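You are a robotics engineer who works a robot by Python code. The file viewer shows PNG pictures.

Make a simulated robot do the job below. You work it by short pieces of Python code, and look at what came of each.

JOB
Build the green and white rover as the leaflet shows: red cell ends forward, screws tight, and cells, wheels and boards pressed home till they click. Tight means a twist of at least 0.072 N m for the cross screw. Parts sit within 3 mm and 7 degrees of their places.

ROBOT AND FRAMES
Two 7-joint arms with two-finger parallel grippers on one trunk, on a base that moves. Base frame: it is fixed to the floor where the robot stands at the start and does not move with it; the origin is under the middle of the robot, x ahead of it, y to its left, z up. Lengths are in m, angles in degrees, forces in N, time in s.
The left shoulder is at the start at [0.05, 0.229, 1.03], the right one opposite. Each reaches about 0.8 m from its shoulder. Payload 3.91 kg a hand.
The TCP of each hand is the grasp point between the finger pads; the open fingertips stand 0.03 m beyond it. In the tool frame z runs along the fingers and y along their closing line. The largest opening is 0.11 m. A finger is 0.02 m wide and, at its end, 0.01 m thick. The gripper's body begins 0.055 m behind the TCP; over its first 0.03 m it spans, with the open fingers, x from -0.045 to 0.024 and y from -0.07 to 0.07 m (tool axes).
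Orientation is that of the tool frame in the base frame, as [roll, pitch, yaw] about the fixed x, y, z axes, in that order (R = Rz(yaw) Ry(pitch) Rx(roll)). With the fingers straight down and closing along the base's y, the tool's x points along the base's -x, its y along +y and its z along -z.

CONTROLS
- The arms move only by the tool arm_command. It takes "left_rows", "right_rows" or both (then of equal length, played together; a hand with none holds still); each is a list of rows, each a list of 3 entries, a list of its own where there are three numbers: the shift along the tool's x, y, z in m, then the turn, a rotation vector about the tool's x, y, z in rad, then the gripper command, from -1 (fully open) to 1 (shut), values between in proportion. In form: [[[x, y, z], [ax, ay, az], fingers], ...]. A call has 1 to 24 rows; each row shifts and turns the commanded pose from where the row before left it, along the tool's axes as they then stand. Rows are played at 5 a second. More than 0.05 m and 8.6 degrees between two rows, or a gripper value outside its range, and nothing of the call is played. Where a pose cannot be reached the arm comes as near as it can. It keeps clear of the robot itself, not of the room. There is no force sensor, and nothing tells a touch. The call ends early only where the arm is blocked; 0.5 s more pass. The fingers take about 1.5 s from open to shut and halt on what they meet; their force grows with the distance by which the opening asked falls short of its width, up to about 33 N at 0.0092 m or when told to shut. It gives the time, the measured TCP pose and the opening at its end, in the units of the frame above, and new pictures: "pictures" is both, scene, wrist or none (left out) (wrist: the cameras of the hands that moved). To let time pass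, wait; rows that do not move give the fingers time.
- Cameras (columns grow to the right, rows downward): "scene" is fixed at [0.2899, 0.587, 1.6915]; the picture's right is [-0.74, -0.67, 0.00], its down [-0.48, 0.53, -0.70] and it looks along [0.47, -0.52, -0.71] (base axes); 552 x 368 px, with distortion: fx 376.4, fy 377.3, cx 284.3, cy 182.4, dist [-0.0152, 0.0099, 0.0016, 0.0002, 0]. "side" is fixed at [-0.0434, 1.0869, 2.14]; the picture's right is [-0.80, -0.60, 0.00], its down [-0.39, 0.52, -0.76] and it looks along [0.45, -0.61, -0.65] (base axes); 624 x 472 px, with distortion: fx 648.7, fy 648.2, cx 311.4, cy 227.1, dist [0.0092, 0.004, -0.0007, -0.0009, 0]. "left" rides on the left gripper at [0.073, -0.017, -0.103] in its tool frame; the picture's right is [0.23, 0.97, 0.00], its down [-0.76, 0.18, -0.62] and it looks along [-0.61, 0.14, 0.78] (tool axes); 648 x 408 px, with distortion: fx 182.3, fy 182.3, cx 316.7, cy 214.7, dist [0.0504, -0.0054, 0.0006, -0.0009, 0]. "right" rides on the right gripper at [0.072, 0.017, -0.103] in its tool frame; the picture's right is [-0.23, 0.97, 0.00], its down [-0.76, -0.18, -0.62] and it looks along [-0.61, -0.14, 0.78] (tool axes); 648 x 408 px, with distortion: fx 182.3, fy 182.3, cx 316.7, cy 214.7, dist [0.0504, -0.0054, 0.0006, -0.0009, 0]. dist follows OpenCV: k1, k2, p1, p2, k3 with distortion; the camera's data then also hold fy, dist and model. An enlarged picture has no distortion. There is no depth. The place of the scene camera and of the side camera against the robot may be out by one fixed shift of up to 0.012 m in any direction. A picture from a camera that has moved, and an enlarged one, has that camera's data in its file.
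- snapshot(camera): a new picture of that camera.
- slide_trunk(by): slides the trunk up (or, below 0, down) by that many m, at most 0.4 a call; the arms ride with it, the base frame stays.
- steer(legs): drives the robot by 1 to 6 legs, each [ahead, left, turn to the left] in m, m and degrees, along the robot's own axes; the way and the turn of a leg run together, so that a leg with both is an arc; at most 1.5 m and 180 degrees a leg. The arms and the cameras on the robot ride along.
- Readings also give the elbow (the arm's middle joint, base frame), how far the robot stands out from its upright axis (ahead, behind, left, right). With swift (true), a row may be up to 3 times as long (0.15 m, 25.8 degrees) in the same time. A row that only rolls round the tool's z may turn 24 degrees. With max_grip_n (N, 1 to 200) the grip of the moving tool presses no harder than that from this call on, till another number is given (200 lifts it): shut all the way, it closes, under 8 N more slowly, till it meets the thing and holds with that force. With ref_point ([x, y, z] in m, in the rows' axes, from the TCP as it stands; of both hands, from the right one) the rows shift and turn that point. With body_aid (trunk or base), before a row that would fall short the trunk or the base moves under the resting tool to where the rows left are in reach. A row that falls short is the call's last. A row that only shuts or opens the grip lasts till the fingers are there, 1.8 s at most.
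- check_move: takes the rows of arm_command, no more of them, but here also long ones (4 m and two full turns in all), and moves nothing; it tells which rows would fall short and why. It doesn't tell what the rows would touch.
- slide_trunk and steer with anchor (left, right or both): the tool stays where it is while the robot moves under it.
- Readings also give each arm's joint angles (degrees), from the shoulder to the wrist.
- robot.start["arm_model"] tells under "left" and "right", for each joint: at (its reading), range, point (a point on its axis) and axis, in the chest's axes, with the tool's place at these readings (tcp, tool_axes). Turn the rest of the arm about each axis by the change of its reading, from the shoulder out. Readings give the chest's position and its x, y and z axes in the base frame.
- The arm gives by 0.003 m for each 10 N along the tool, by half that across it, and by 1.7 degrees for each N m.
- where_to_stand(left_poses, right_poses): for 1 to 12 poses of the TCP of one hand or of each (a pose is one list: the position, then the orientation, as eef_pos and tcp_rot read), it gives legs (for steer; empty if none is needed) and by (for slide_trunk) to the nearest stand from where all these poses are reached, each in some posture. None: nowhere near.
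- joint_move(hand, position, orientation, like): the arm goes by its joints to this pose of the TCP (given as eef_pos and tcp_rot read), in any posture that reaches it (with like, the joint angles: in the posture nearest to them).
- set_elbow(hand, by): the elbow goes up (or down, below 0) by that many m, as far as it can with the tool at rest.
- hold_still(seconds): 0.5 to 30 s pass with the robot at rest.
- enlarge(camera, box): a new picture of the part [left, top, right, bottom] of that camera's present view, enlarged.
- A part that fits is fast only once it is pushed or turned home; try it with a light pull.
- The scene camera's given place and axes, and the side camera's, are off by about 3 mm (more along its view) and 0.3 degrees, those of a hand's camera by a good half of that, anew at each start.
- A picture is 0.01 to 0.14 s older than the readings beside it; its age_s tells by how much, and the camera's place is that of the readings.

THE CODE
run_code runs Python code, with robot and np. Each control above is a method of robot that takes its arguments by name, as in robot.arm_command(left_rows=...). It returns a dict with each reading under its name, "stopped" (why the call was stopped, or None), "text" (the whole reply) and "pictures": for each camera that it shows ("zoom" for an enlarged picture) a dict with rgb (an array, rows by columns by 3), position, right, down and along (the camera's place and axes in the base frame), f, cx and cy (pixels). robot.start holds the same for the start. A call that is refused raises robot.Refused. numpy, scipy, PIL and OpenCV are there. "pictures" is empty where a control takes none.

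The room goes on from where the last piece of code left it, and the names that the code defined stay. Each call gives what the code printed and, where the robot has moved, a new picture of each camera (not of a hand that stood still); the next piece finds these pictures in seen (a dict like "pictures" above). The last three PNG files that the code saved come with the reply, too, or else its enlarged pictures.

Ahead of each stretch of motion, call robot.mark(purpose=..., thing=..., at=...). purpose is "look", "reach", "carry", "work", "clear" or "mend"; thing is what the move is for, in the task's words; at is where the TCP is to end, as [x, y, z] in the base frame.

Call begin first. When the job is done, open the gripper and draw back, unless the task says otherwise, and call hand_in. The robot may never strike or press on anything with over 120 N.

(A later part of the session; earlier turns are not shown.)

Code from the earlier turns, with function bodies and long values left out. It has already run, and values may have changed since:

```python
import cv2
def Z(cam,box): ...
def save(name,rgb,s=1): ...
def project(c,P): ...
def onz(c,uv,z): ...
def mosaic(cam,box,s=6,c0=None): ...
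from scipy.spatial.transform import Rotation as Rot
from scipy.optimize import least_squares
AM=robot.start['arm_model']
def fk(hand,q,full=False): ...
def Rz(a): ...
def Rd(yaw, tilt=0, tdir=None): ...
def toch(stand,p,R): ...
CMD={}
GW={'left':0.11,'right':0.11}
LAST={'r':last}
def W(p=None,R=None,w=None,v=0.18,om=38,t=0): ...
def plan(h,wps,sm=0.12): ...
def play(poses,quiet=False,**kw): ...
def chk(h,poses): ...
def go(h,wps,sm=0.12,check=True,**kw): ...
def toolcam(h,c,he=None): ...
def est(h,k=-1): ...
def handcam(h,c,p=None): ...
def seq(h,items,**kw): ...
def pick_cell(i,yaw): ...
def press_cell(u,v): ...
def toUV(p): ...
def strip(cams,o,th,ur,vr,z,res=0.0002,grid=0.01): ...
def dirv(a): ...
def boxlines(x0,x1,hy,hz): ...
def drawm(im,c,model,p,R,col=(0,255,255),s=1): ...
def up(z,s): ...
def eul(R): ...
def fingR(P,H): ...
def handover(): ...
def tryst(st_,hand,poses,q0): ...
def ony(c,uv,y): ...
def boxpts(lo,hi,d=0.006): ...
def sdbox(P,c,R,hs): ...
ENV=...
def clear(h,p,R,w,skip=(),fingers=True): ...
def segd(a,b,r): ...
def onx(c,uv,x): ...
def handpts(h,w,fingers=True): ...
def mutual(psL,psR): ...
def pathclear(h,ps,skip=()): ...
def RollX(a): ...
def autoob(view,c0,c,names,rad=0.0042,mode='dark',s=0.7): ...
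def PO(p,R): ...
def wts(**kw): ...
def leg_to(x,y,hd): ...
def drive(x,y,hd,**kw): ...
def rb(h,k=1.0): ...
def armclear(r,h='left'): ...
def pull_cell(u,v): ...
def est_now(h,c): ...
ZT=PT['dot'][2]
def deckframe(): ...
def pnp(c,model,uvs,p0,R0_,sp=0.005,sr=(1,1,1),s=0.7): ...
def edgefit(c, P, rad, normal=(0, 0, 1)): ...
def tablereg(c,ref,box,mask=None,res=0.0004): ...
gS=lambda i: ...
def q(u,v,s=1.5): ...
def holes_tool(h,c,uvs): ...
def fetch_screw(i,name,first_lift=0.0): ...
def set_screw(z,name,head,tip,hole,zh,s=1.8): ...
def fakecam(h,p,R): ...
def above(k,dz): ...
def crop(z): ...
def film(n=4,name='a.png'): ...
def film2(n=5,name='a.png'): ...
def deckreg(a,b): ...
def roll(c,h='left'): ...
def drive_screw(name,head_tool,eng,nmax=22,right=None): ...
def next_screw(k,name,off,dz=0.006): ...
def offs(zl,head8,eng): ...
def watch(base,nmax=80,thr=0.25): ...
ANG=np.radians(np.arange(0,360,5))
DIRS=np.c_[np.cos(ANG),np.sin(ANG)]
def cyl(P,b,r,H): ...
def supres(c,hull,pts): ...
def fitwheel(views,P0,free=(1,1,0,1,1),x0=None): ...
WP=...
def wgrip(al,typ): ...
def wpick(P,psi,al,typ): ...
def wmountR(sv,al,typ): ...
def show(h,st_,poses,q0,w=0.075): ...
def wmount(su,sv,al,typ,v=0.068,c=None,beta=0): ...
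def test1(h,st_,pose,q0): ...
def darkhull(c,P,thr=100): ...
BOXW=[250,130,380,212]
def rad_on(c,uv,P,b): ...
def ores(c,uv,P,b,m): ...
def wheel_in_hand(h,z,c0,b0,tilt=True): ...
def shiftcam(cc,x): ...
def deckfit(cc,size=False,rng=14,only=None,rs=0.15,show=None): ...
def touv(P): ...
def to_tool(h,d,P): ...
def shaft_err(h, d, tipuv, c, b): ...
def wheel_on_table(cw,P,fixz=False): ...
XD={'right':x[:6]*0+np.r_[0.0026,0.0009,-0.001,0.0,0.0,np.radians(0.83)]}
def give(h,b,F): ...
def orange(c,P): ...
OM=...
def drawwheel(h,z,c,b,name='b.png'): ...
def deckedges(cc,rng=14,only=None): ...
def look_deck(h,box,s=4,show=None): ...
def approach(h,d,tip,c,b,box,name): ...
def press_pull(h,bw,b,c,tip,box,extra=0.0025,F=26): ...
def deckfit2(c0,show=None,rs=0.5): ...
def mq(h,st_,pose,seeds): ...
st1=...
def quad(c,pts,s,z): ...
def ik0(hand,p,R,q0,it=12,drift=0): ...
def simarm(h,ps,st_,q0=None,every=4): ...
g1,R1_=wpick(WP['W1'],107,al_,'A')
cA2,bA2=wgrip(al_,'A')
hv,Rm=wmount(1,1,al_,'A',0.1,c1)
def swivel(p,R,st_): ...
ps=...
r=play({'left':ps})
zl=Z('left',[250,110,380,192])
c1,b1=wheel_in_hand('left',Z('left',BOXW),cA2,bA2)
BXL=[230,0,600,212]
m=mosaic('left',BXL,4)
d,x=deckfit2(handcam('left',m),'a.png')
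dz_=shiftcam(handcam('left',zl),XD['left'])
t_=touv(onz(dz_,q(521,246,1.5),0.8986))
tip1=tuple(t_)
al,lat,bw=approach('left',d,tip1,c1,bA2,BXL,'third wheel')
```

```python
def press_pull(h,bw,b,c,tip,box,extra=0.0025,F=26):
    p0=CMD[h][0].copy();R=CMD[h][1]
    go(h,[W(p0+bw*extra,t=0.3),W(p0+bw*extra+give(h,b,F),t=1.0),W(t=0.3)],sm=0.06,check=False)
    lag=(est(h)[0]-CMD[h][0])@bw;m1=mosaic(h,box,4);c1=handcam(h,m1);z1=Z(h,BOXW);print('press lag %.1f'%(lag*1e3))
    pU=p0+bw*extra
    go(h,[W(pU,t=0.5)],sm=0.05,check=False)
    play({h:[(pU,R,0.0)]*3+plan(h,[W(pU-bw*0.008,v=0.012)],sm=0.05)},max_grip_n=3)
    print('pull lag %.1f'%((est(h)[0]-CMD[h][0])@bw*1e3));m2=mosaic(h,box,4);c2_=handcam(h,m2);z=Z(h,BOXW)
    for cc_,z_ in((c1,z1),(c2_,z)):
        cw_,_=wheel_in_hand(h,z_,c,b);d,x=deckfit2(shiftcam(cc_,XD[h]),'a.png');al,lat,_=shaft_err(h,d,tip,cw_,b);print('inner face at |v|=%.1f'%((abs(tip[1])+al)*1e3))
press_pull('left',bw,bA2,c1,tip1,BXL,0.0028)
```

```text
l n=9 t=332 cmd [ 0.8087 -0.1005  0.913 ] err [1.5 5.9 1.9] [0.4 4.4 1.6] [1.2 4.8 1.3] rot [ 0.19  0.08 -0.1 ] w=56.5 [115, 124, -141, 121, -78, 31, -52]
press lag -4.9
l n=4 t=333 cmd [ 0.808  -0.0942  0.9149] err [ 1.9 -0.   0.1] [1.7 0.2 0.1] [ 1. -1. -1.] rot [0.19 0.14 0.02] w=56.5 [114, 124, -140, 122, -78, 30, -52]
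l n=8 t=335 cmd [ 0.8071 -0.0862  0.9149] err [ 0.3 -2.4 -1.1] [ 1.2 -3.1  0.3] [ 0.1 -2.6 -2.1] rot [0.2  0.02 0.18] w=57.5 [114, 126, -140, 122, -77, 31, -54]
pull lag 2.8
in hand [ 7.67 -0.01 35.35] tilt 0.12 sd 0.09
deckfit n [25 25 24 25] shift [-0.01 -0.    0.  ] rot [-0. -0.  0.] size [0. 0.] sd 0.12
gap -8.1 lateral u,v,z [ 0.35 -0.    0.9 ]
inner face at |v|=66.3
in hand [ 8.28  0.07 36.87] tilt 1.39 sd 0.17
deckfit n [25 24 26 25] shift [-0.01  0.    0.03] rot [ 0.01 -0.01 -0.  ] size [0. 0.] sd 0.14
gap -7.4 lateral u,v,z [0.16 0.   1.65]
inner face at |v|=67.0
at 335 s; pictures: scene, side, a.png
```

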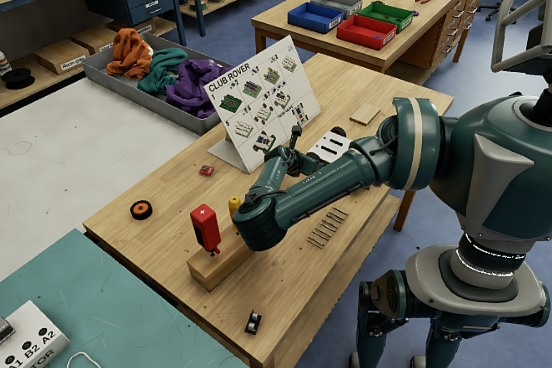

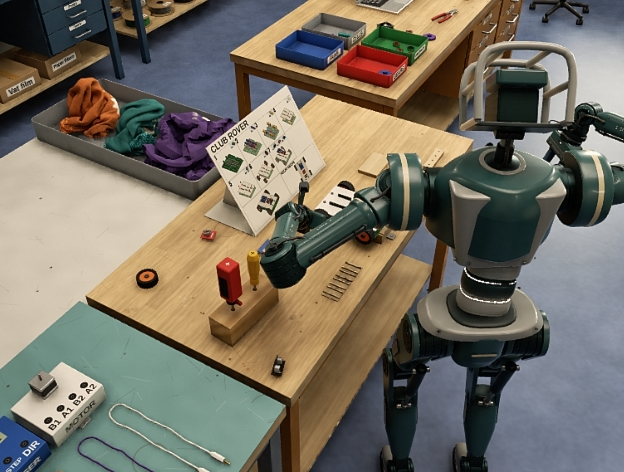

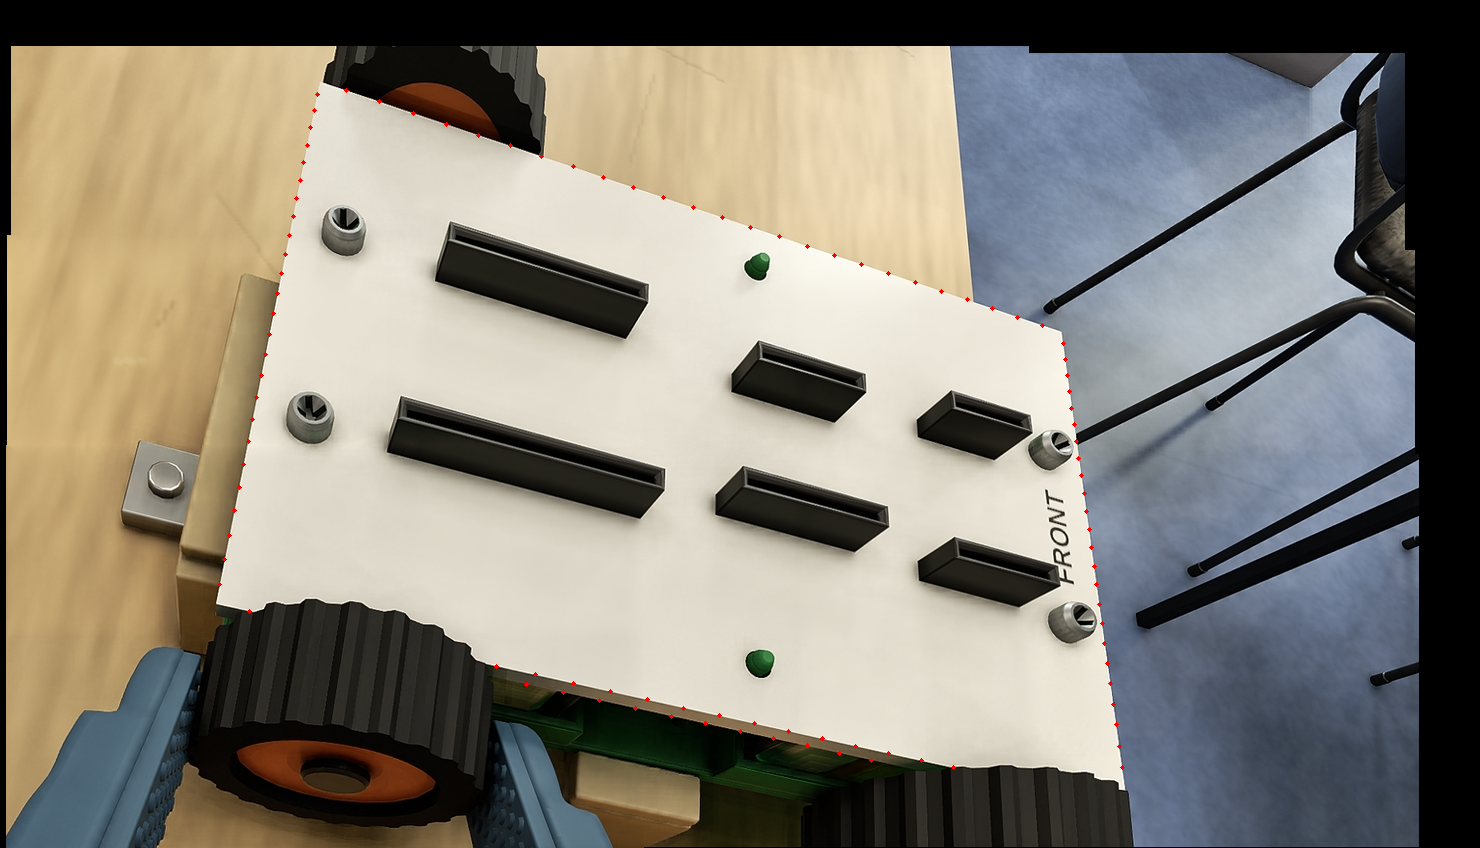

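```python
def simarm(h,ps,st_,q0=None,every=4,drifts=(0,),qs=False):
    for drift in drifts:
        q_=LAST['r'][h+'_joint angles'] if q0 is None else q0;out=[];Q_=[]
        for p,R,w in ps:
            q_,e=ik0(h,*toch(st_,p,R),q_,drift=drift);P=(Rz(st_[2])@fk(h,q_,True)[2].T).T+[st_[0],st_[1],st_[3]];Q_.append(q_)
            a,b=segd(P[1],P[3],0.06),segd(P[3],P[5],0.055);k=min(a,key=lambda k:min(a[k],b[k]));out.append((min(a[k],b[k]),k,e))
        rg=np.array(AM[h]['range']);Q_=np.array(Q_);mg=np.minimum(Q_-rg[:,0],rg[:,1]-Q_).min(0).round().astype(int).tolist()
        print('  min',min(out)[:2],[o[0] for o in out[::every]+out[-1:]],'err',round(max(o[2] for o in out)*1e3,1),'end',q_.round().astype(int).tolist(),P[3].round(2),'margins',mg)
    return q_
def planfrom(h,start,wps,sm=0.12,w=None):
    sv_=(CMD[h],GW[h]);CMD[h]=start[:2];GW[h]=sv_[1] if w is None else w
    ps=plan(h,wps,sm);CMD[h],GW[h]=sv_;return ps
pL,RLm=CMD['left']
for typ,al_,psi in[('A',45,60),('A',45,75),('A',48,70),('B',55,70)]:
    g3,R3_=wpick(WP['W3'],psi,al_,typ);print(typ,al_,psi)
    mid=Rd(90,0) if typ=='A' else Rd(170,0)
    ps=planfrom('left',(pL,RLm),[W(pL-bw*0.008+[0,0,0.05],v=0.09),W([0.92,0.12,1.0],mid,0.085,om=40),W(g3+[-0.01,-0.02,0.06],R3_,om=40),W(g3+[0,0,0.03],v=0.08),W(g3,v=0.06)],w=0.076)
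    print('  ',len(ps),pathclear('left',ps));qe=simarm('left',ps,st1)
    hv,Rm=wmount(-1,-1,al_,typ,0.1)
    mid=Rd(0,0) if typ=='A' else Rd(165,0)
    ps2=planfrom('left',(g3,R3_),[W(g3+[-0.01,-0.01,0.06],v=0.09),W([0.86,0.05,1.03],mid,om=40),W(hv+[0,0.02,0.09],Rm,om=40),W(hv,v=0.08),W(wmount(-1,-1,al_,typ,0.06)[0])],w=0.058)
    print('  ',len(ps2),pathclear('left',ps2[:-3]));simarm('left',ps2,st1,qe)
```

```text
A 45 60
   23 {'leaflet': 65, 'red': 142, 'yellow': 89, 'block': 97, 'table': 3, 'rover': 11}
  min (19, 'yellow') [19, 42, 76, 83, 64, 52, 49] err 0.0 end [71, 92, -123, 56, -117, 45, -74] [0.76 0.21 1.2 ] margins [56, 19, 9, 19, 39, 29, 94]
   34 {'leaflet': 92, 'red': 134, 'yellow': 100, 'block': 113, 'table': 7, 'rover': 32}
  min (49, 'yellow') [49, 59, 87, 109, 101, 157, 242, 186, 142, 142] err 2.8 end [85, 19, -115, 74, -70, 105, -158] [ 0.76 -0.17  1.18] margins [76, 28, 25, 24, 38, 2, 9]
A 45 75
   23 {'leaflet': 53, 'red': 144, 'yellow': 89, 'block': 98, 'table': 3, 'rover': 11}
  min (19, 'yellow') [19, 42, 76, 85, 75, 65, 62] err 0.0 end [64, 83, -119, 42, -102, 53, -73] [0.78 0.17 1.18] margins [56, 19, 9, 19, 45, 29, 98]
   35 {'leaflet': 77, 'red': 146, 'yellow': 105, 'block': 113, 'table': 7, 'rover': 32}
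  min (63, 'yellow') [63, 72, 84, 101, 91, 132, 245, 202, 144, 142] err 2.1 end [85, 19, -115, 74, -70, 105, -158] [ 0.76 -0.17  1.18] margins [76, 30, 29, 24, 42, 2, 9]
A 48 70
   23 {'leaflet': 55, 'red': 144, 'yellow': 89, 'block': 97, 'table': 3, 'rover': 11}
  min (19, 'yellow') [19, 42, 76, 85, 70, 59, 57] err 0.0 end [65, 86, -119, 49, -112, 52, -68] [0.77 0.18 1.19] margins [56, 19, 9, 19, 40, 29, 101]
   35 {'leaflet': 77, 'red': 143, 'yellow': 103, 'block': 113, 'table': 7, 'rover': 32}
  min (57, 'yellow') [57, 67, 84, 105, 93, 131, 242, 209, 152, 150] err 2.0 end [84, 21, -110, 77, -74, 105, -156] [ 0.77 -0.16  1.17] margins [78, 29, 28, 24, 38, 2, 11]
B 55 70
   33 {'leaflet': 56, 'red': 133, 'yellow': 88, 'block': 119, 'table': 3, 'rover': 11}
  min (19, 'yellow') [19, 41, 70, 88, 91, 77, 61, 60, 56, 56] err 0.0 end [67, 84, -125, 50, -119, 54, 121] [0.78 0.17 1.18] margins [56, 18, 9, 17, 30, 33, 51]
   36 {'leaflet': 60, 'red': 134, 'yellow': 88, 'block': 119, 'table': 7, 'rover': 32}
  min (56, 'yellow') [56, 58, 70, 98, 98, 107, 206, 243, 182, 167] err 1.1 end [80, 27, -101, 85, -82, 105, 27] [ 0.78 -0.13  1.16] margins [82, 28, 23, 22, 29, 2, 51]
at 335 s; pictures: none, as the robot has not moved
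```

```python
al_=46;psi=68;g3,R3_=wpick(WP['W3'],psi,al_,'A');cA3,bA3=wgrip(al_,'A')
robot.mark(purpose='clear',thing='third wheel',at=(pL+[0,0,0.05]).tolist())
play({'left':[(pL+bw*0.002,RLm,0.076)]*2},max_grip_n=200,quiet=True)
ps=plan('left',[W(pL-bw*0.008+[0,0,0.05],v=0.09),W([0.915,0.12,1.0],Rd(88,0),0.085,om=40),W(g3+[-0.01,-0.02,0.06],R3_,om=40),W(g3+[0,0,0.03],v=0.08)])
print(len(ps),chk('left',ps)[:200],pathclear('left',ps));qe=simarm('left',ps,st1)
P=g3+handpts('left',0.07,False)@R3_.T;print('body over table',(P[:,2].min()-ZT)*1e3)
robot.mark(purpose='reach',thing='fourth wheel',at=g3.tolist())
r=play({'left':ps});print(armclear(r),r['left_elbow'])
zl=Z('left',[250,110,394,200]);save('a.png',zl['rgb'],1.2);WP['W3']=wheel_on_table(handcam('left',zl),WP['W3'])
```

```text
21 every row is in reach {'leaflet': 60, 'red': 141, 'yellow': 90, 'block': 94, 'table': 33, 'rover': 9}
  min (18, 'yellow') [18, 41, 75, 84, 72, 62, 62] err 0.0 end [72, 93, -115, 55, -117, 55, -74] [0.76 0.21 1.2 ] margins [56, 19, 8, 18, 41, 29, 98]
body over table 17.32706505244874
l n=21 t=340 cmd [1.0623 0.3306 0.9102] err [ 0.1 -2.8 -0.2] [-1.  -0.8 -1.3] [ 1.7 -3.1 -0.9] rot [0.26 0.12 0.22] w=84.3 [68, 93, -112, 56, -117, 56, -73]
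({'red': 94, 'yellow': 93, 'leaflet': 321, 'table': 292}, {'red': 68, 'yellow': 57, 'leaflet': 111, 'table': 131}) [0.7595, 0.2045, 1.201]
wheel [1.0682 0.3421] 0.11
at 340 s; pictures: scene, left, side, a.png
```

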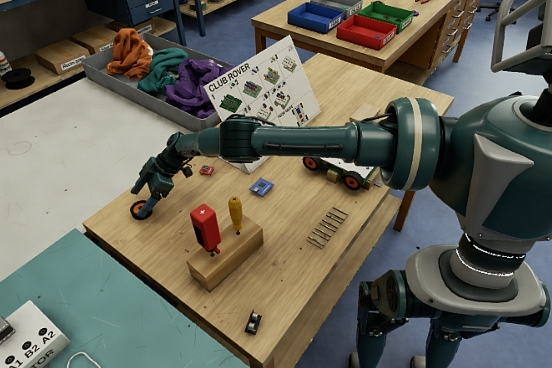

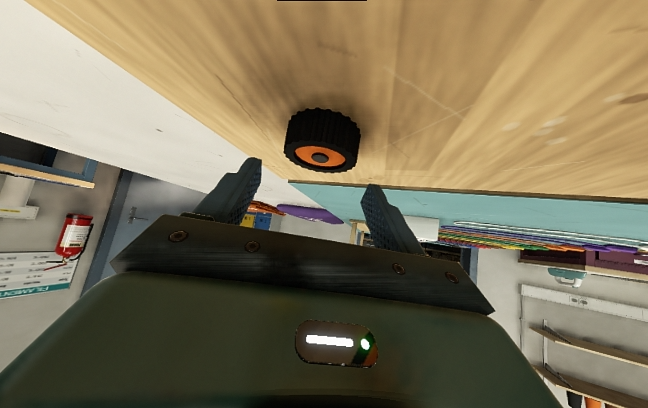

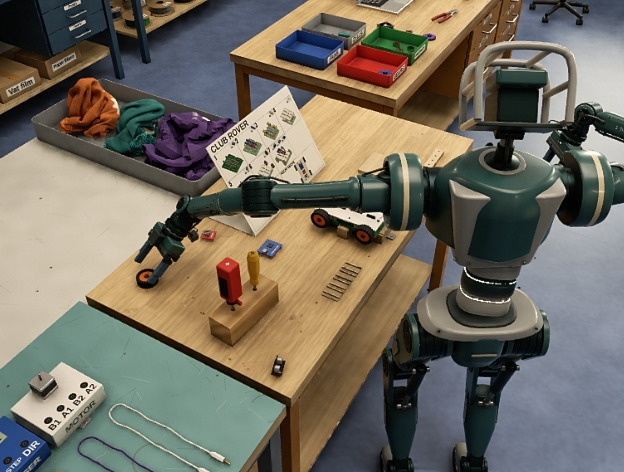

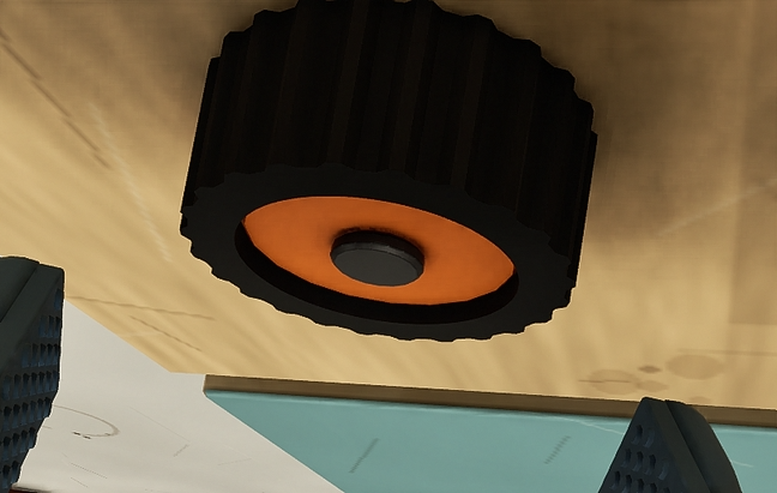

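```python
cw_,_=wheel_in_hand('left',zl,cA3+bA3*0.03,bA3);p,R=CMD['left'];g3c=p+R@(cw_-cA3);print((g3c-p)*1e3,(wpick(WP['W3'],psi,al_,'A')[0]-est('left')[0])*1e3)
r=seq('left',[[W(g3c+[0,0,0.008],w=0.075,v=0.03),W(g3c,w=0.068,v=0.02)],0.0]);print(armclear(r))
zl=Z('left',BOXW);c3_,b3_=wheel_in_hand('left',zl,cA3,bA3);print(cA3*1e3);drawwheel('left',zl,c3_,b3_)
hv,Rm=wmount(-1,-1,al_,'A',0.098,c3_)
ps=plan('left',[W(g3+[-0.01,-0.015,0.06],v=0.09),W([0.86,0.04,1.02],Rd(0,0),om=40),W(hv+[0.005,0.0,0.085],Rd(-84,20,96),om=40),W(hv+[0,0,0.02],Rm,v=0.1),W(hv,v=0.06)])
print(len(ps),chk('left',ps)[:200],pathclear('left',[(p,R,0.058) for p,R,w in ps]));simarm('left',ps,st1)
print([round(min(sdbox(p+cyl(c3_,b3_,0.029,0.022)@R.T,*ENV[k]).min() for k in('rover','leaflet'))*1e3) for p,R,w in ps])
```

```text
in hand [32.82 -0.21 53.61] tilt 0.31 sd 0.08
[  1.1673   2.3264 -29.8118] [  0.7256   1.5096 -29.2269]
l n=8 t=343 cmd [1.0635 0.3329 0.8803] err [ 0.2 -0.6 -2. ] [-0.5 -0.4 -1.9] [ 1.6 -1.2 -0.5] rot [ 0.07 -0.1   0.13] w=57.1 [63, 88, -116, 50, -111, 50, -71]
({'red': 97, 'yellow': 83, 'leaflet': 296, 'table': 279}, {'red': 73, 'yellow': 50, 'leaflet': 112, 'table': 101})
in hand [12.12  0.11 30.58] tilt 0.26 sd 0.49
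[13.1746  0.     31.0313]
32 every row is in reach {'leaflet': 84, 'red': 146, 'yellow': 106, 'block': 112, 'table': 7, 'rover': 34}
  min (56, 'yellow') [56, 70, 88, 110, 97, 134, 229, 180, 145] err 2.1 end [79, 14, -104, 63, -78, 112, -161] [ 0.74 -0.19  1.15] margins [89, 30, 31, 21, 40, 2, 11]
[295, 288, 281, 272, 252, 224, 194, 166, 140, 119, 104, 97, 100, 111, 127, 113, 88, 66, 48, 41, 39, 37, 35, 34, 38, 53, 48, 39, 33, 32, 32, 32]
at 343 s; pictures: scene, left, side, b.png
```

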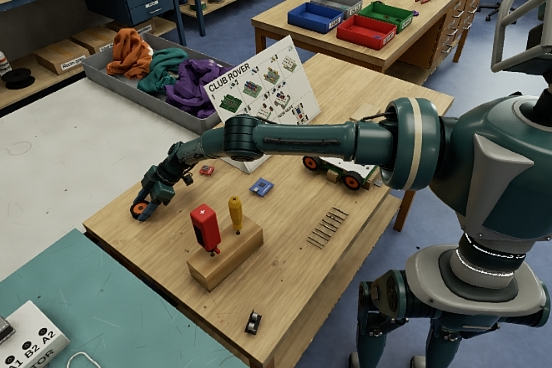

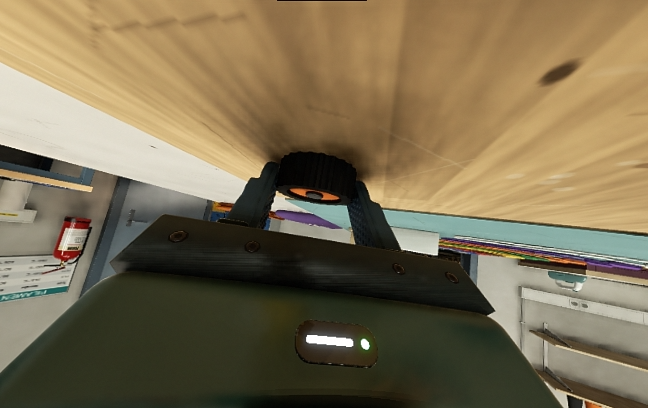

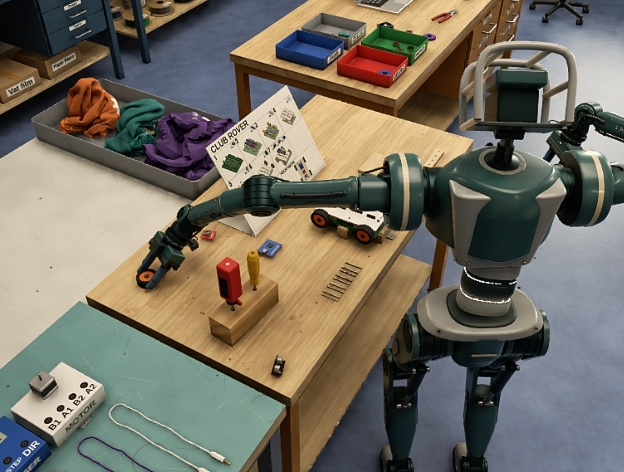

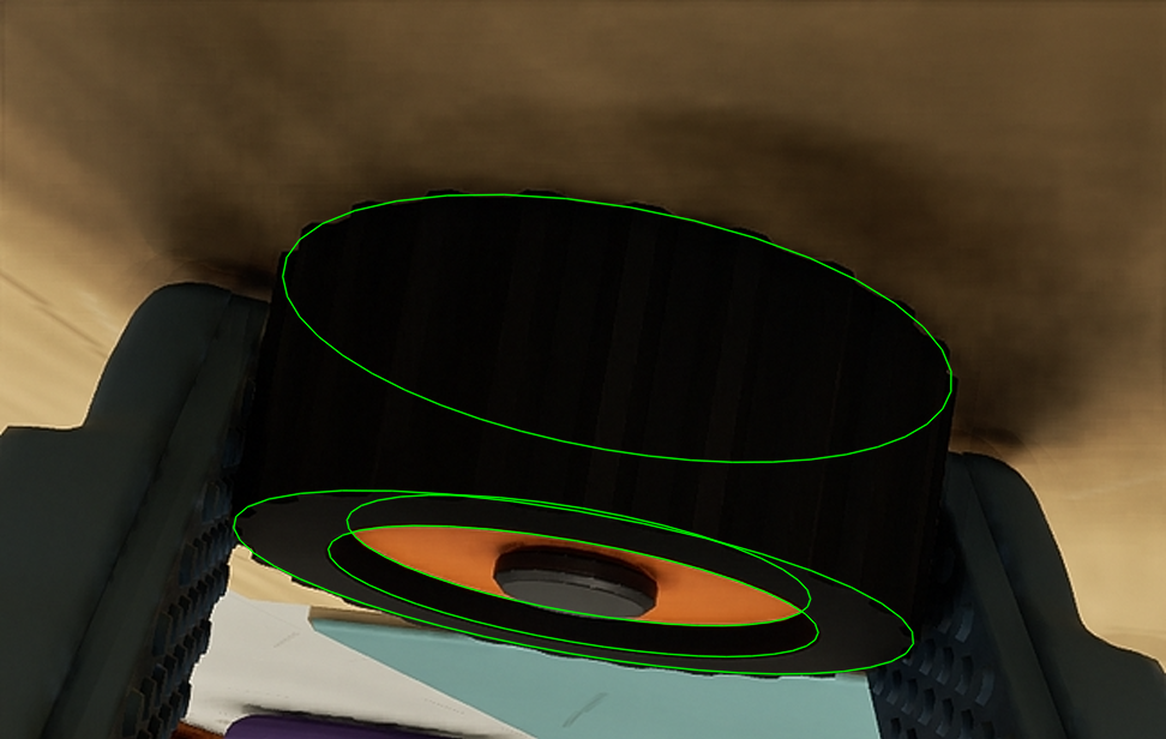

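```python
hv,Rm=wmount(-1,-1,al_,'A',0.091,c3_)
ps=plan('left',[W(g3+[-0.01,-0.015,0.06],v=0.09),W([0.85,0.02,1.025],Rd(-5,0),om=40),W(hv+[0.004,-0.008,0.088],Rd(-84,14,96),om=40),W(hv+[0,-0.004,0.015],Rm,v=0.1),W(hv,v=0.06)])
print(len(ps),chk('left',ps)[:200],pathclear('left',[(p,R,0.058) for p,R,w in ps]));simarm('left',ps,st1)
dd=[round(min(sdbox(p+cyl(c3_,b3_,0.029,0.022)@R.T,*ENV[k]).min() for k in('rover','leaflet'))*1e3) for p,R,w in ps];print(dd)
assert min(dd)>20 and chk('left',ps).startswith('every')
robot.mark(purpose='carry',thing='fourth wheel to the front right shaft',at=hv.tolist())
r=play({'left':ps})
zl=Z('left',[250,110,380,192]);save('c.png',zl['rgb'],1.5);zw=Z('left',BOXW);c3_,b3_=wheel_in_hand('left',zw,cA3,bA3);drawwheel('left',zw,c3_,b3_)
BXL=[230,0,640,212];m=mosaic('left',BXL,4);d,x=deckfit2(handcam('left',m),'a.png');XD['left']=x;print(x[:3]*1e3,np.degrees(x[3:]))
```

```text
33 every row is in reach {'leaflet': 82, 'red': 147, 'yellow': 107, 'block': 115, 'table': 7, 'rover': 27}
  min (56, 'yellow') [56, 70, 87, 111, 97, 120, 221, 217, 145, 145] err 1.8 end [79, 16, -103, 65, -79, 113, -160] [ 0.75 -0.18  1.15] margins [89, 30, 31, 19, 40, 2, 12]
[296, 289, 281, 273, 256, 226, 197, 170, 143, 121, 104, 96, 96, 105, 122, 122, 98, 75, 57, 47, 45, 42, 40, 38, 37, 51, 59, 49, 39, 32, 28, 26, 25]
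l n=16 t=347 cmd [0.8429 0.0035 1.0235] err [2.7 1.5 0.2] [2.6 1.3 0. ] [ 3.7  0.5 -1. ] rot [-0.09  0.34  0.04] w=57.1 [82, 109, -83, 121, -88, 89, -125]
l n=17 t=350 cmd [ 0.6892 -0.3278  0.9121] err [ 1.   0.3 -2.7] [ 1.7  0.  -3.1] [ 1.4 -0.6 -3.7] rot [-0.31  0.11  0.02] w=57.1 [83, 14, -111, 65, -73, 108, -161]
in hand [12.18  0.11 30.61] tilt 0.29 sd 0.52
deckfit n [24 15  7 39] shift [-0.02  0.01 -0.04] rot [ 0.   -0.01  0.  ] size [0. 0.] sd 0.22
[-2.2311 -1.2647 -0.1533] [ 0.0656 -0.2063 -0.6268]
at 350 s; pictures: scene, left, side, c.png, b.png, a.png
```

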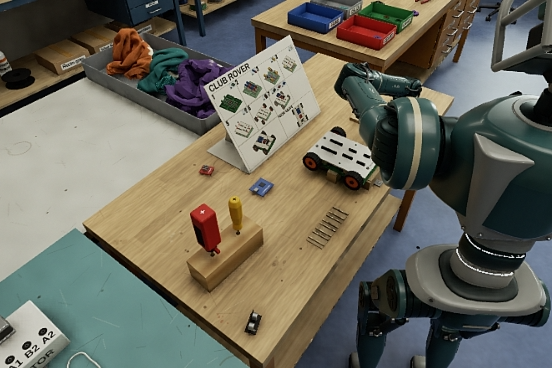

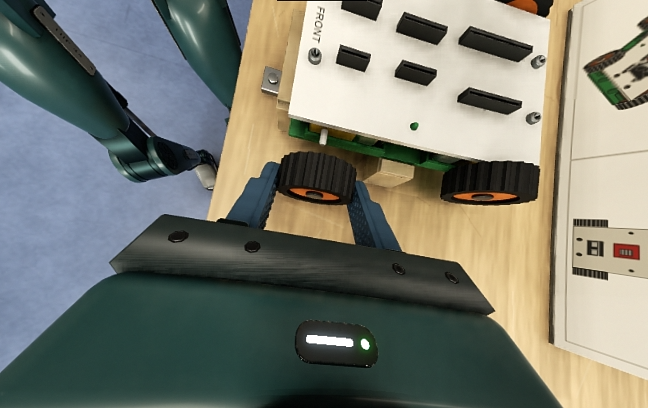

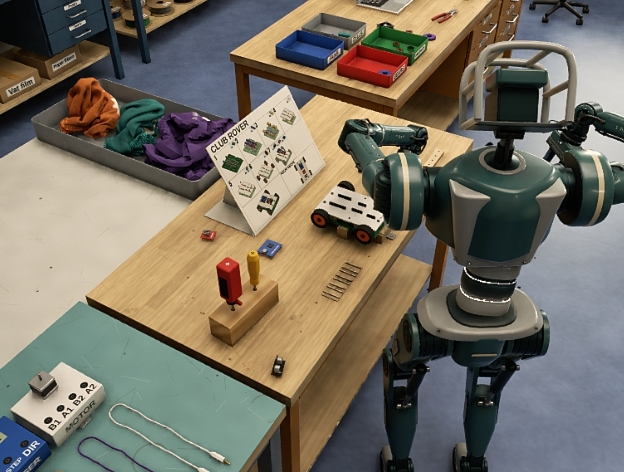

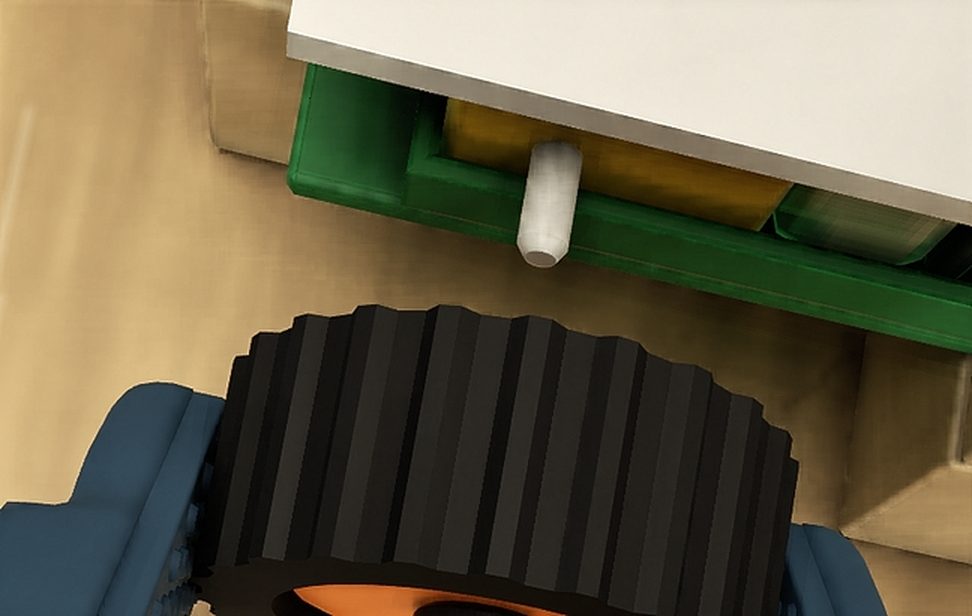

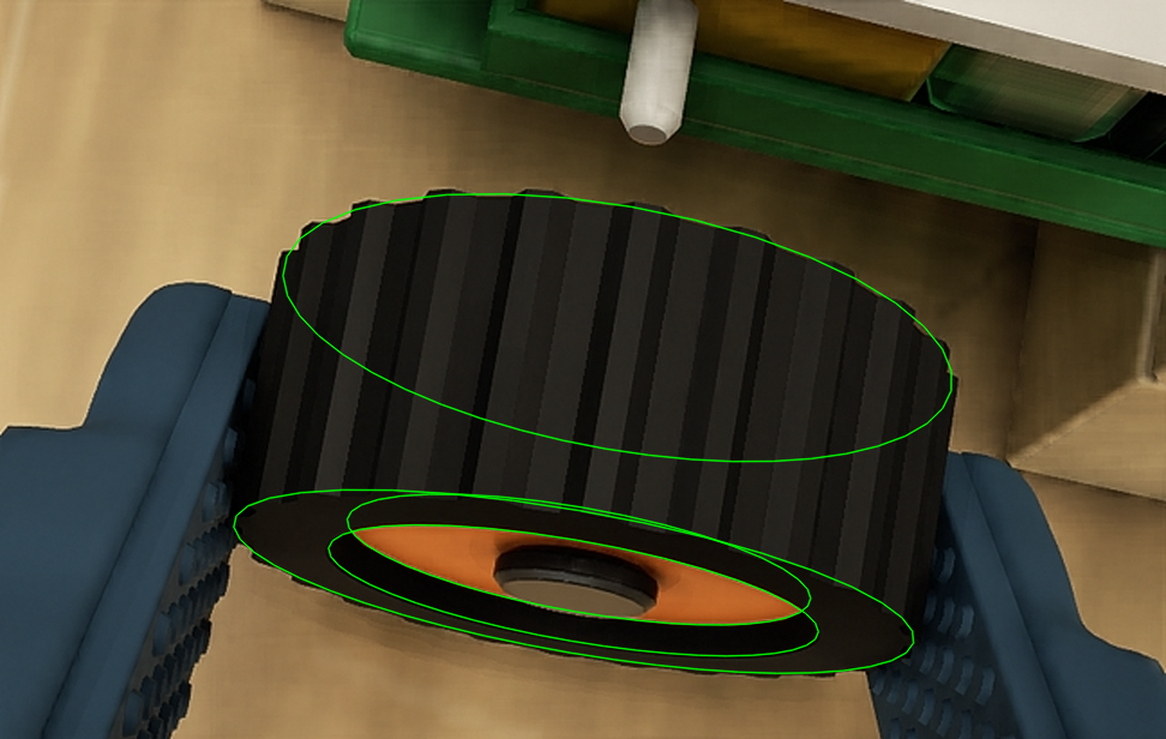

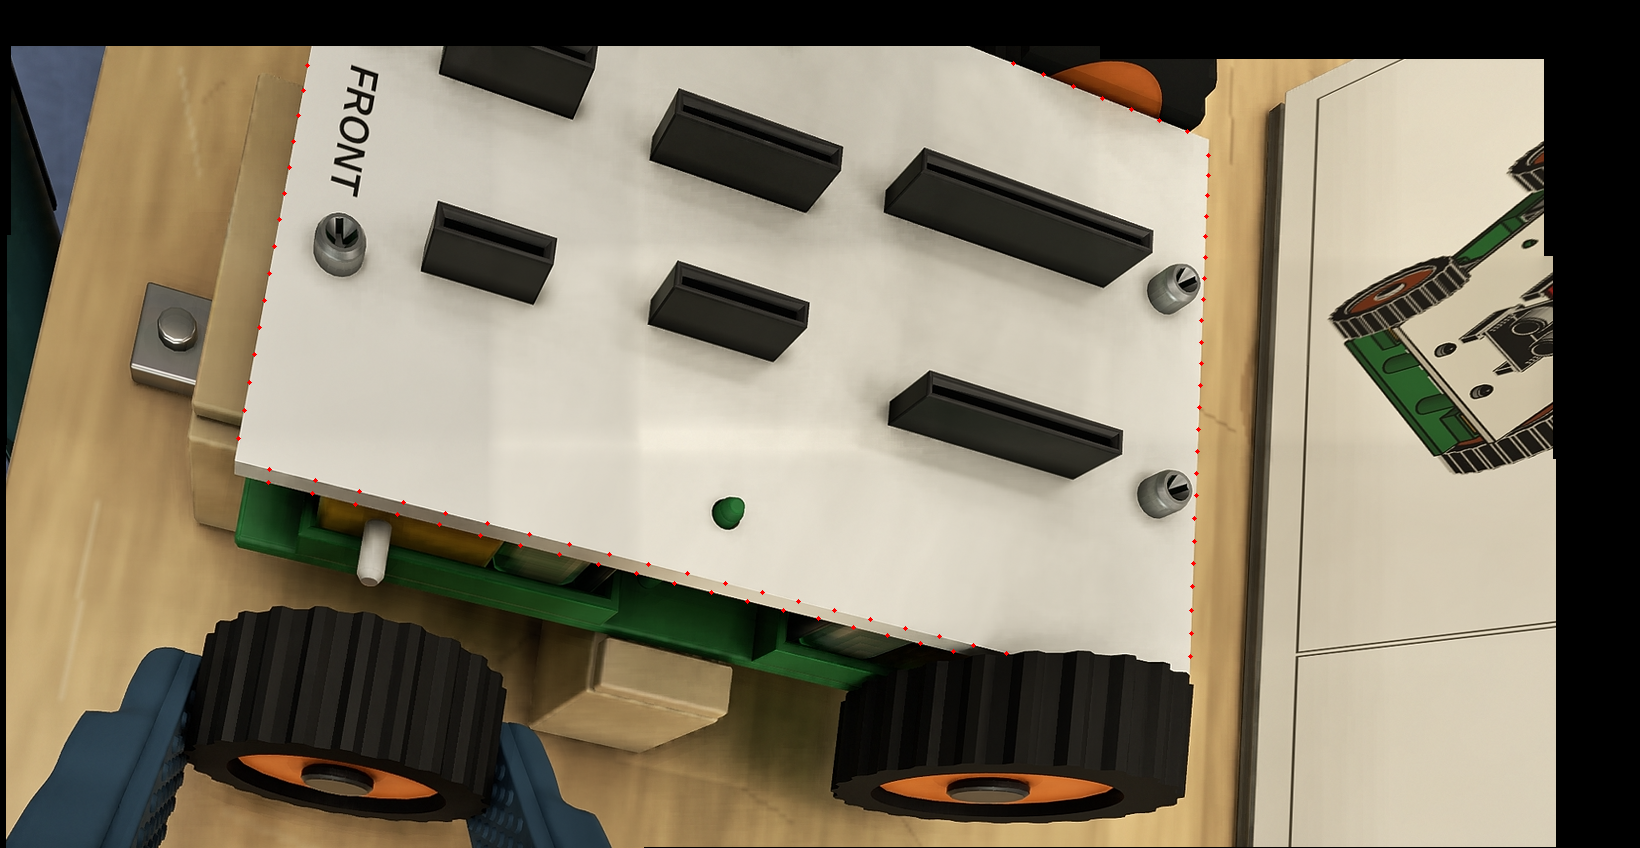

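```python
def sil_fit(h,z,c,b,rr_=0.0289,H=0.0218,wo=1.0):
    tc=toolcam(h,z);g=cv2.GaussianBlur(z['rgb'].astype(np.float32),(0,0),0.7)
    m=((g.max(2)<75)&(g[...,2]<g[...,0]+5)&(g[...,0]<g[...,2]+16)).astype(np.uint8)
    pm=np.zeros_like(m);cv2.fillConvexPoly(pm,cv2.convexHull(np.round(project(tc,cyl(c,b,rr_,H))).astype(np.int32)),1);m&=cv2.dilate(pm,np.ones((15,15),np.uint8))
    m=cv2.morphologyEx(m,cv2.MORPH_OPEN,np.ones((3,3),np.uint8));k=cv2.convexHull(max(cv2.findContours(m,cv2.RETR_EXTERNAL,cv2.CHAIN_APPROX_NONE)[0],key=cv2.contourArea))[:,0].astype(float)
    a=np.degrees(ANG);sel=((a>200)&(a<=355))|((a>75)&(a<125));uv=orange(tc,c-b*0.02)
    def f(x):
        bb=Rot.from_rotvec([0,x[3],0]).as_matrix()@b;return np.r_[((project(tc,cyl(x[:3],bb,rr_,H))@DIRS.T).max(0)-(k@DIRS.T).max(0)-0.5)[sel]/0.7,wo*ores(tc,uv,x[:3],bb,OM)/0.3,x[3]/np.radians(0.3)]
    s=least_squares(f,np.r_[c,0],x_scale=[1e-3]*3+[0.01],loss='soft_l1');n=np.array([b[2],0,-b[0]])
    print('c',(s.x[:3]*1e3).round(2),'n',round(s.x[:3]@n*1e3,2),'b',round(s.x[:3]@b*1e3,2),'tilt',np.degrees(s.x[3]).round(2),np.std(s.fun[:sel.sum()]).round(2));return s.x[:3]
for rr_ in(0.0288,0.029):
    for wo in(0,0.5,1): cs3=sil_fit('left',zw,c3_,bA3,rr_,0.022,wo)
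dz_=shiftcam(handcam('left',zl),XD['left']);t_=touv(onz(dz_,q(541,259,1.5),0.8988));print(t_*1e3)
```

```text
c [12.77  0.02 29.79] n -12.55 b 29.88 tilt 0.36 1.03
c [12.83  0.   29.58] n -12.37 b 29.78 tilt 0.38 1.03
c [12.83 -0.   29.58] n -12.37 b 29.77 tilt 0.39 1.03
c [12.37  0.11 30.53] n -13.36 b 30.1 tilt 0.22 1.07
c [12.5   0.07 30.11] n -12.98 b 29.91 tilt 0.32 1.12
c [12.51  0.06 30.09] n -12.96 b 29.9 tilt 0.34 1.14
[-72.1322 -74.2684 898.8   ]
at 350 s; pictures: none, as the robot has not moved
```

```python
c3_=np.array([0.01265,0,0.0299]);tip3=tuple(t_);DK4=d
al,lat,bw=approach('left',d,tip3,c3_,bA3,BXL,'fourth wheel')
```

```text
gap 18.2 lateral u,v,z [-0.64 -0.    2.9 ]
l n=7 t=352 cmd [ 0.6868 -0.3118  0.915 ] err [ 1.4 -0.8 -0.4] [ 1.2 -0.3 -1.2] [ 2.2 -1.2 -0.8] rot [-0.31  0.11  0.02] w=57.1 [84, 18, -111, 71, -73, 107, -159]
deckfit n [25 19 14 39] shift [-0.01  0.   -0.02] rot [ 0. -0. -0.] size [0. 0.] sd 0.2
gap 2.9 lateral u,v,z [ 0.39  0.   -1.72]
l n=8 t=354 cmd [ 0.6862 -0.3029  0.9133] err [ 1.4 -1.5 -3.4] [ 1.9 -0.3 -2.1] [ 1.3 -0.6 -1.8] rot [-0.41  0.1   0.02] w=57.1 [84, 19, -111, 74, -73, 107, -158]
deckfit n [25 20 16 27] shift [-0.01  0.01 -0.01] rot [-0.   -0.01  0.  ] size [0. 0.] sd 0.19
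gap -6.3 lateral u,v,z [-0.38  0.    0.88]
lag -0.9568104103556216
at 354 s; pictures: scene, left, side, a.png
```

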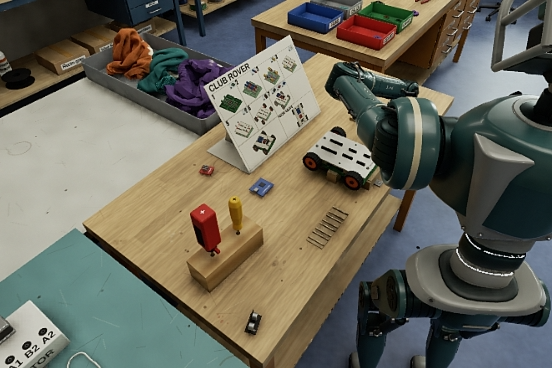

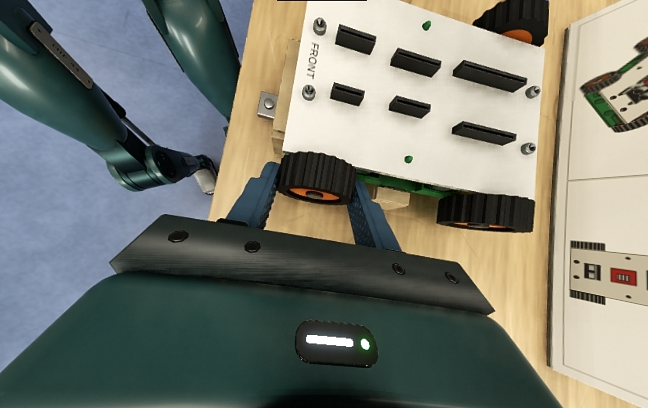

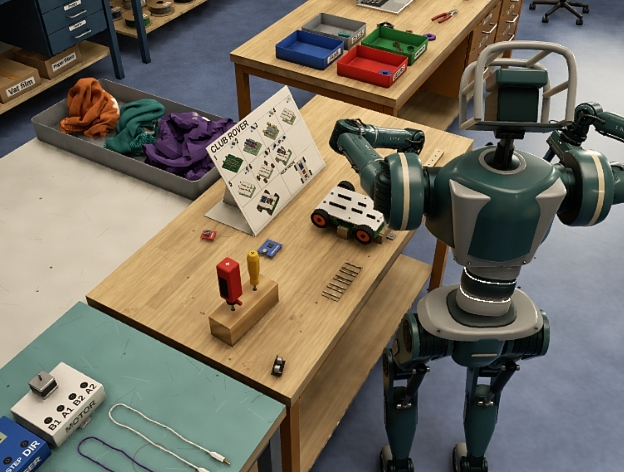

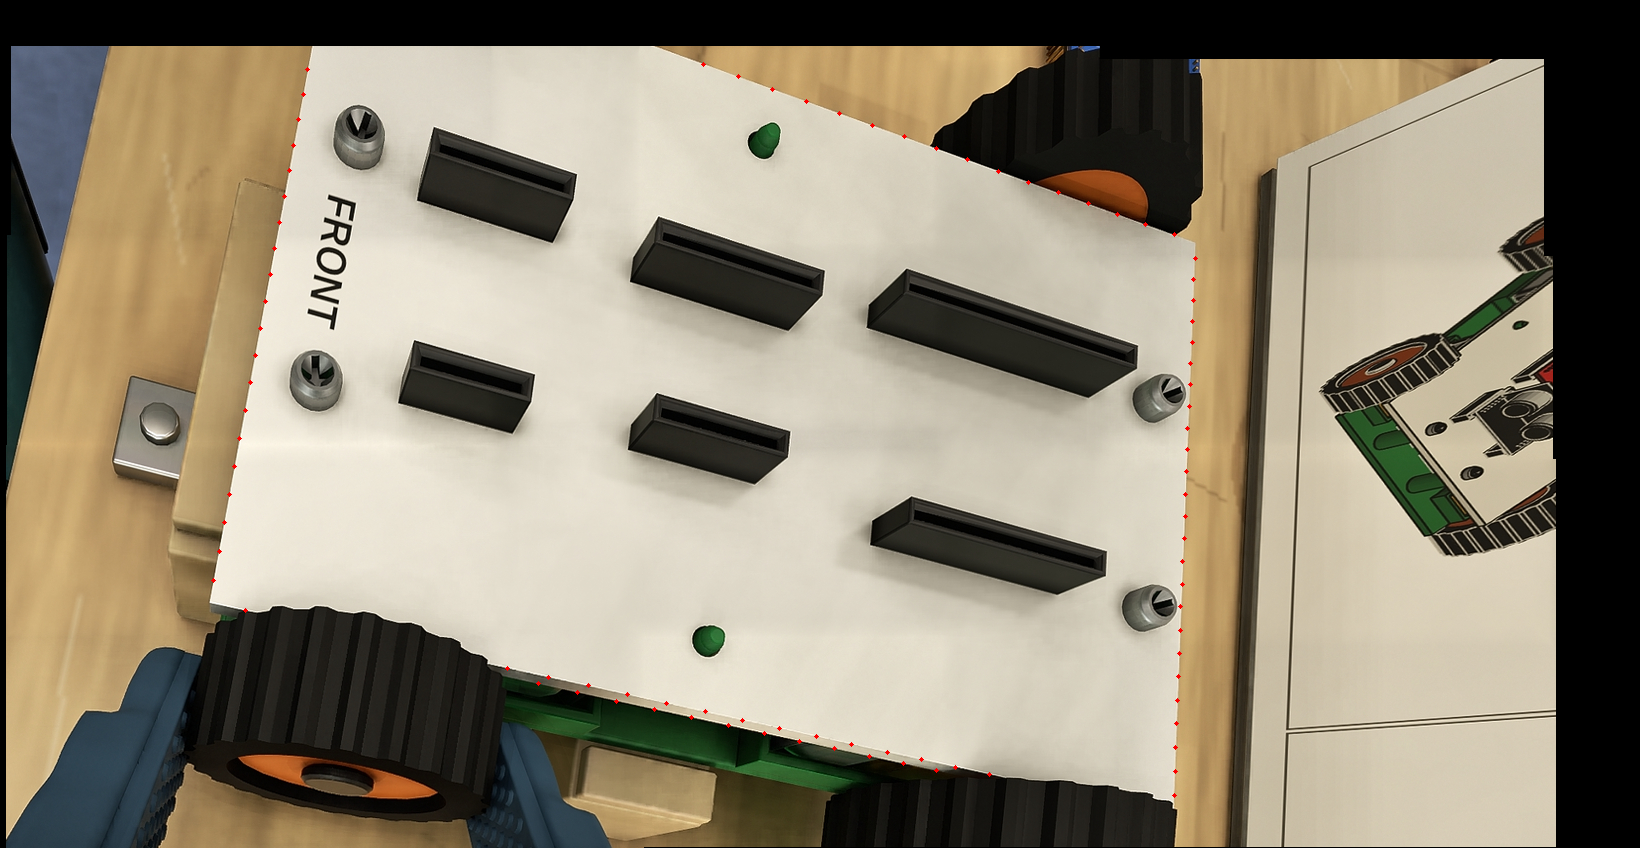

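```python
press_pull('left',bw,bA3,c3_,tip3,BXL,0.003)
```

```text
l n=9 t=356 cmd [ 0.6853 -0.2942  0.9113] err [ 0.2 -7.5  1. ] [-0.2 -6.5 -1.2] [ 1.5 -6.7  0.9] rot [-0.51  0.09  0.02] w=57.1 [84, 20, -111, 75, -73, 106, -157]
press lag -6.9
l n=4 t=357 cmd [ 0.6859 -0.2999  0.9133] err [ 1.  -1.9 -0.2] [ 1.4 -1.2 -2.3] [ 2.3 -2.  -1.6] rot [-0.42  0.17  0.09] w=57.1 [84, 20, -111, 75, -73, 107, -157]
l n=8 t=359 cmd [ 0.6868 -0.3079  0.9133] err [ 1.8  2.7 -1.3] [ 1.9  2.  -3. ] [ 2.8 -0.3 -2.8] rot [ 0.13 -0.27  0.1 ] w=57.7 [83, 18, -111, 72, -73, 107, -158]
pull lag 1.2
in hand [12.18  0.1  30.61] tilt 0.28 sd 0.55
deckfit n [25 20 17 27] shift [-0.02 -0.   -0.03] rot [ 0.01 -0.01 -0.  ] size [0. 0.] sd 0.3
gap -8.2 lateral u,v,z [-0.85  0.    1.74]
inner face at |v|=66.0
in hand [ 79.24   2.36 -80.21] tilt -0.0 sd 0.0
deckfit n [25 20 16 27] shift [ 0.01 -0.02 -0.01] rot [ 0.   -0.    0.01] size [0. 0.] sd 0.21
gap 22.7 lateral u,v,z [  -2.94    0.   -124.38]
inner face at |v|=96.9
at 359 s; pictures: scene, left, side, a.png
```

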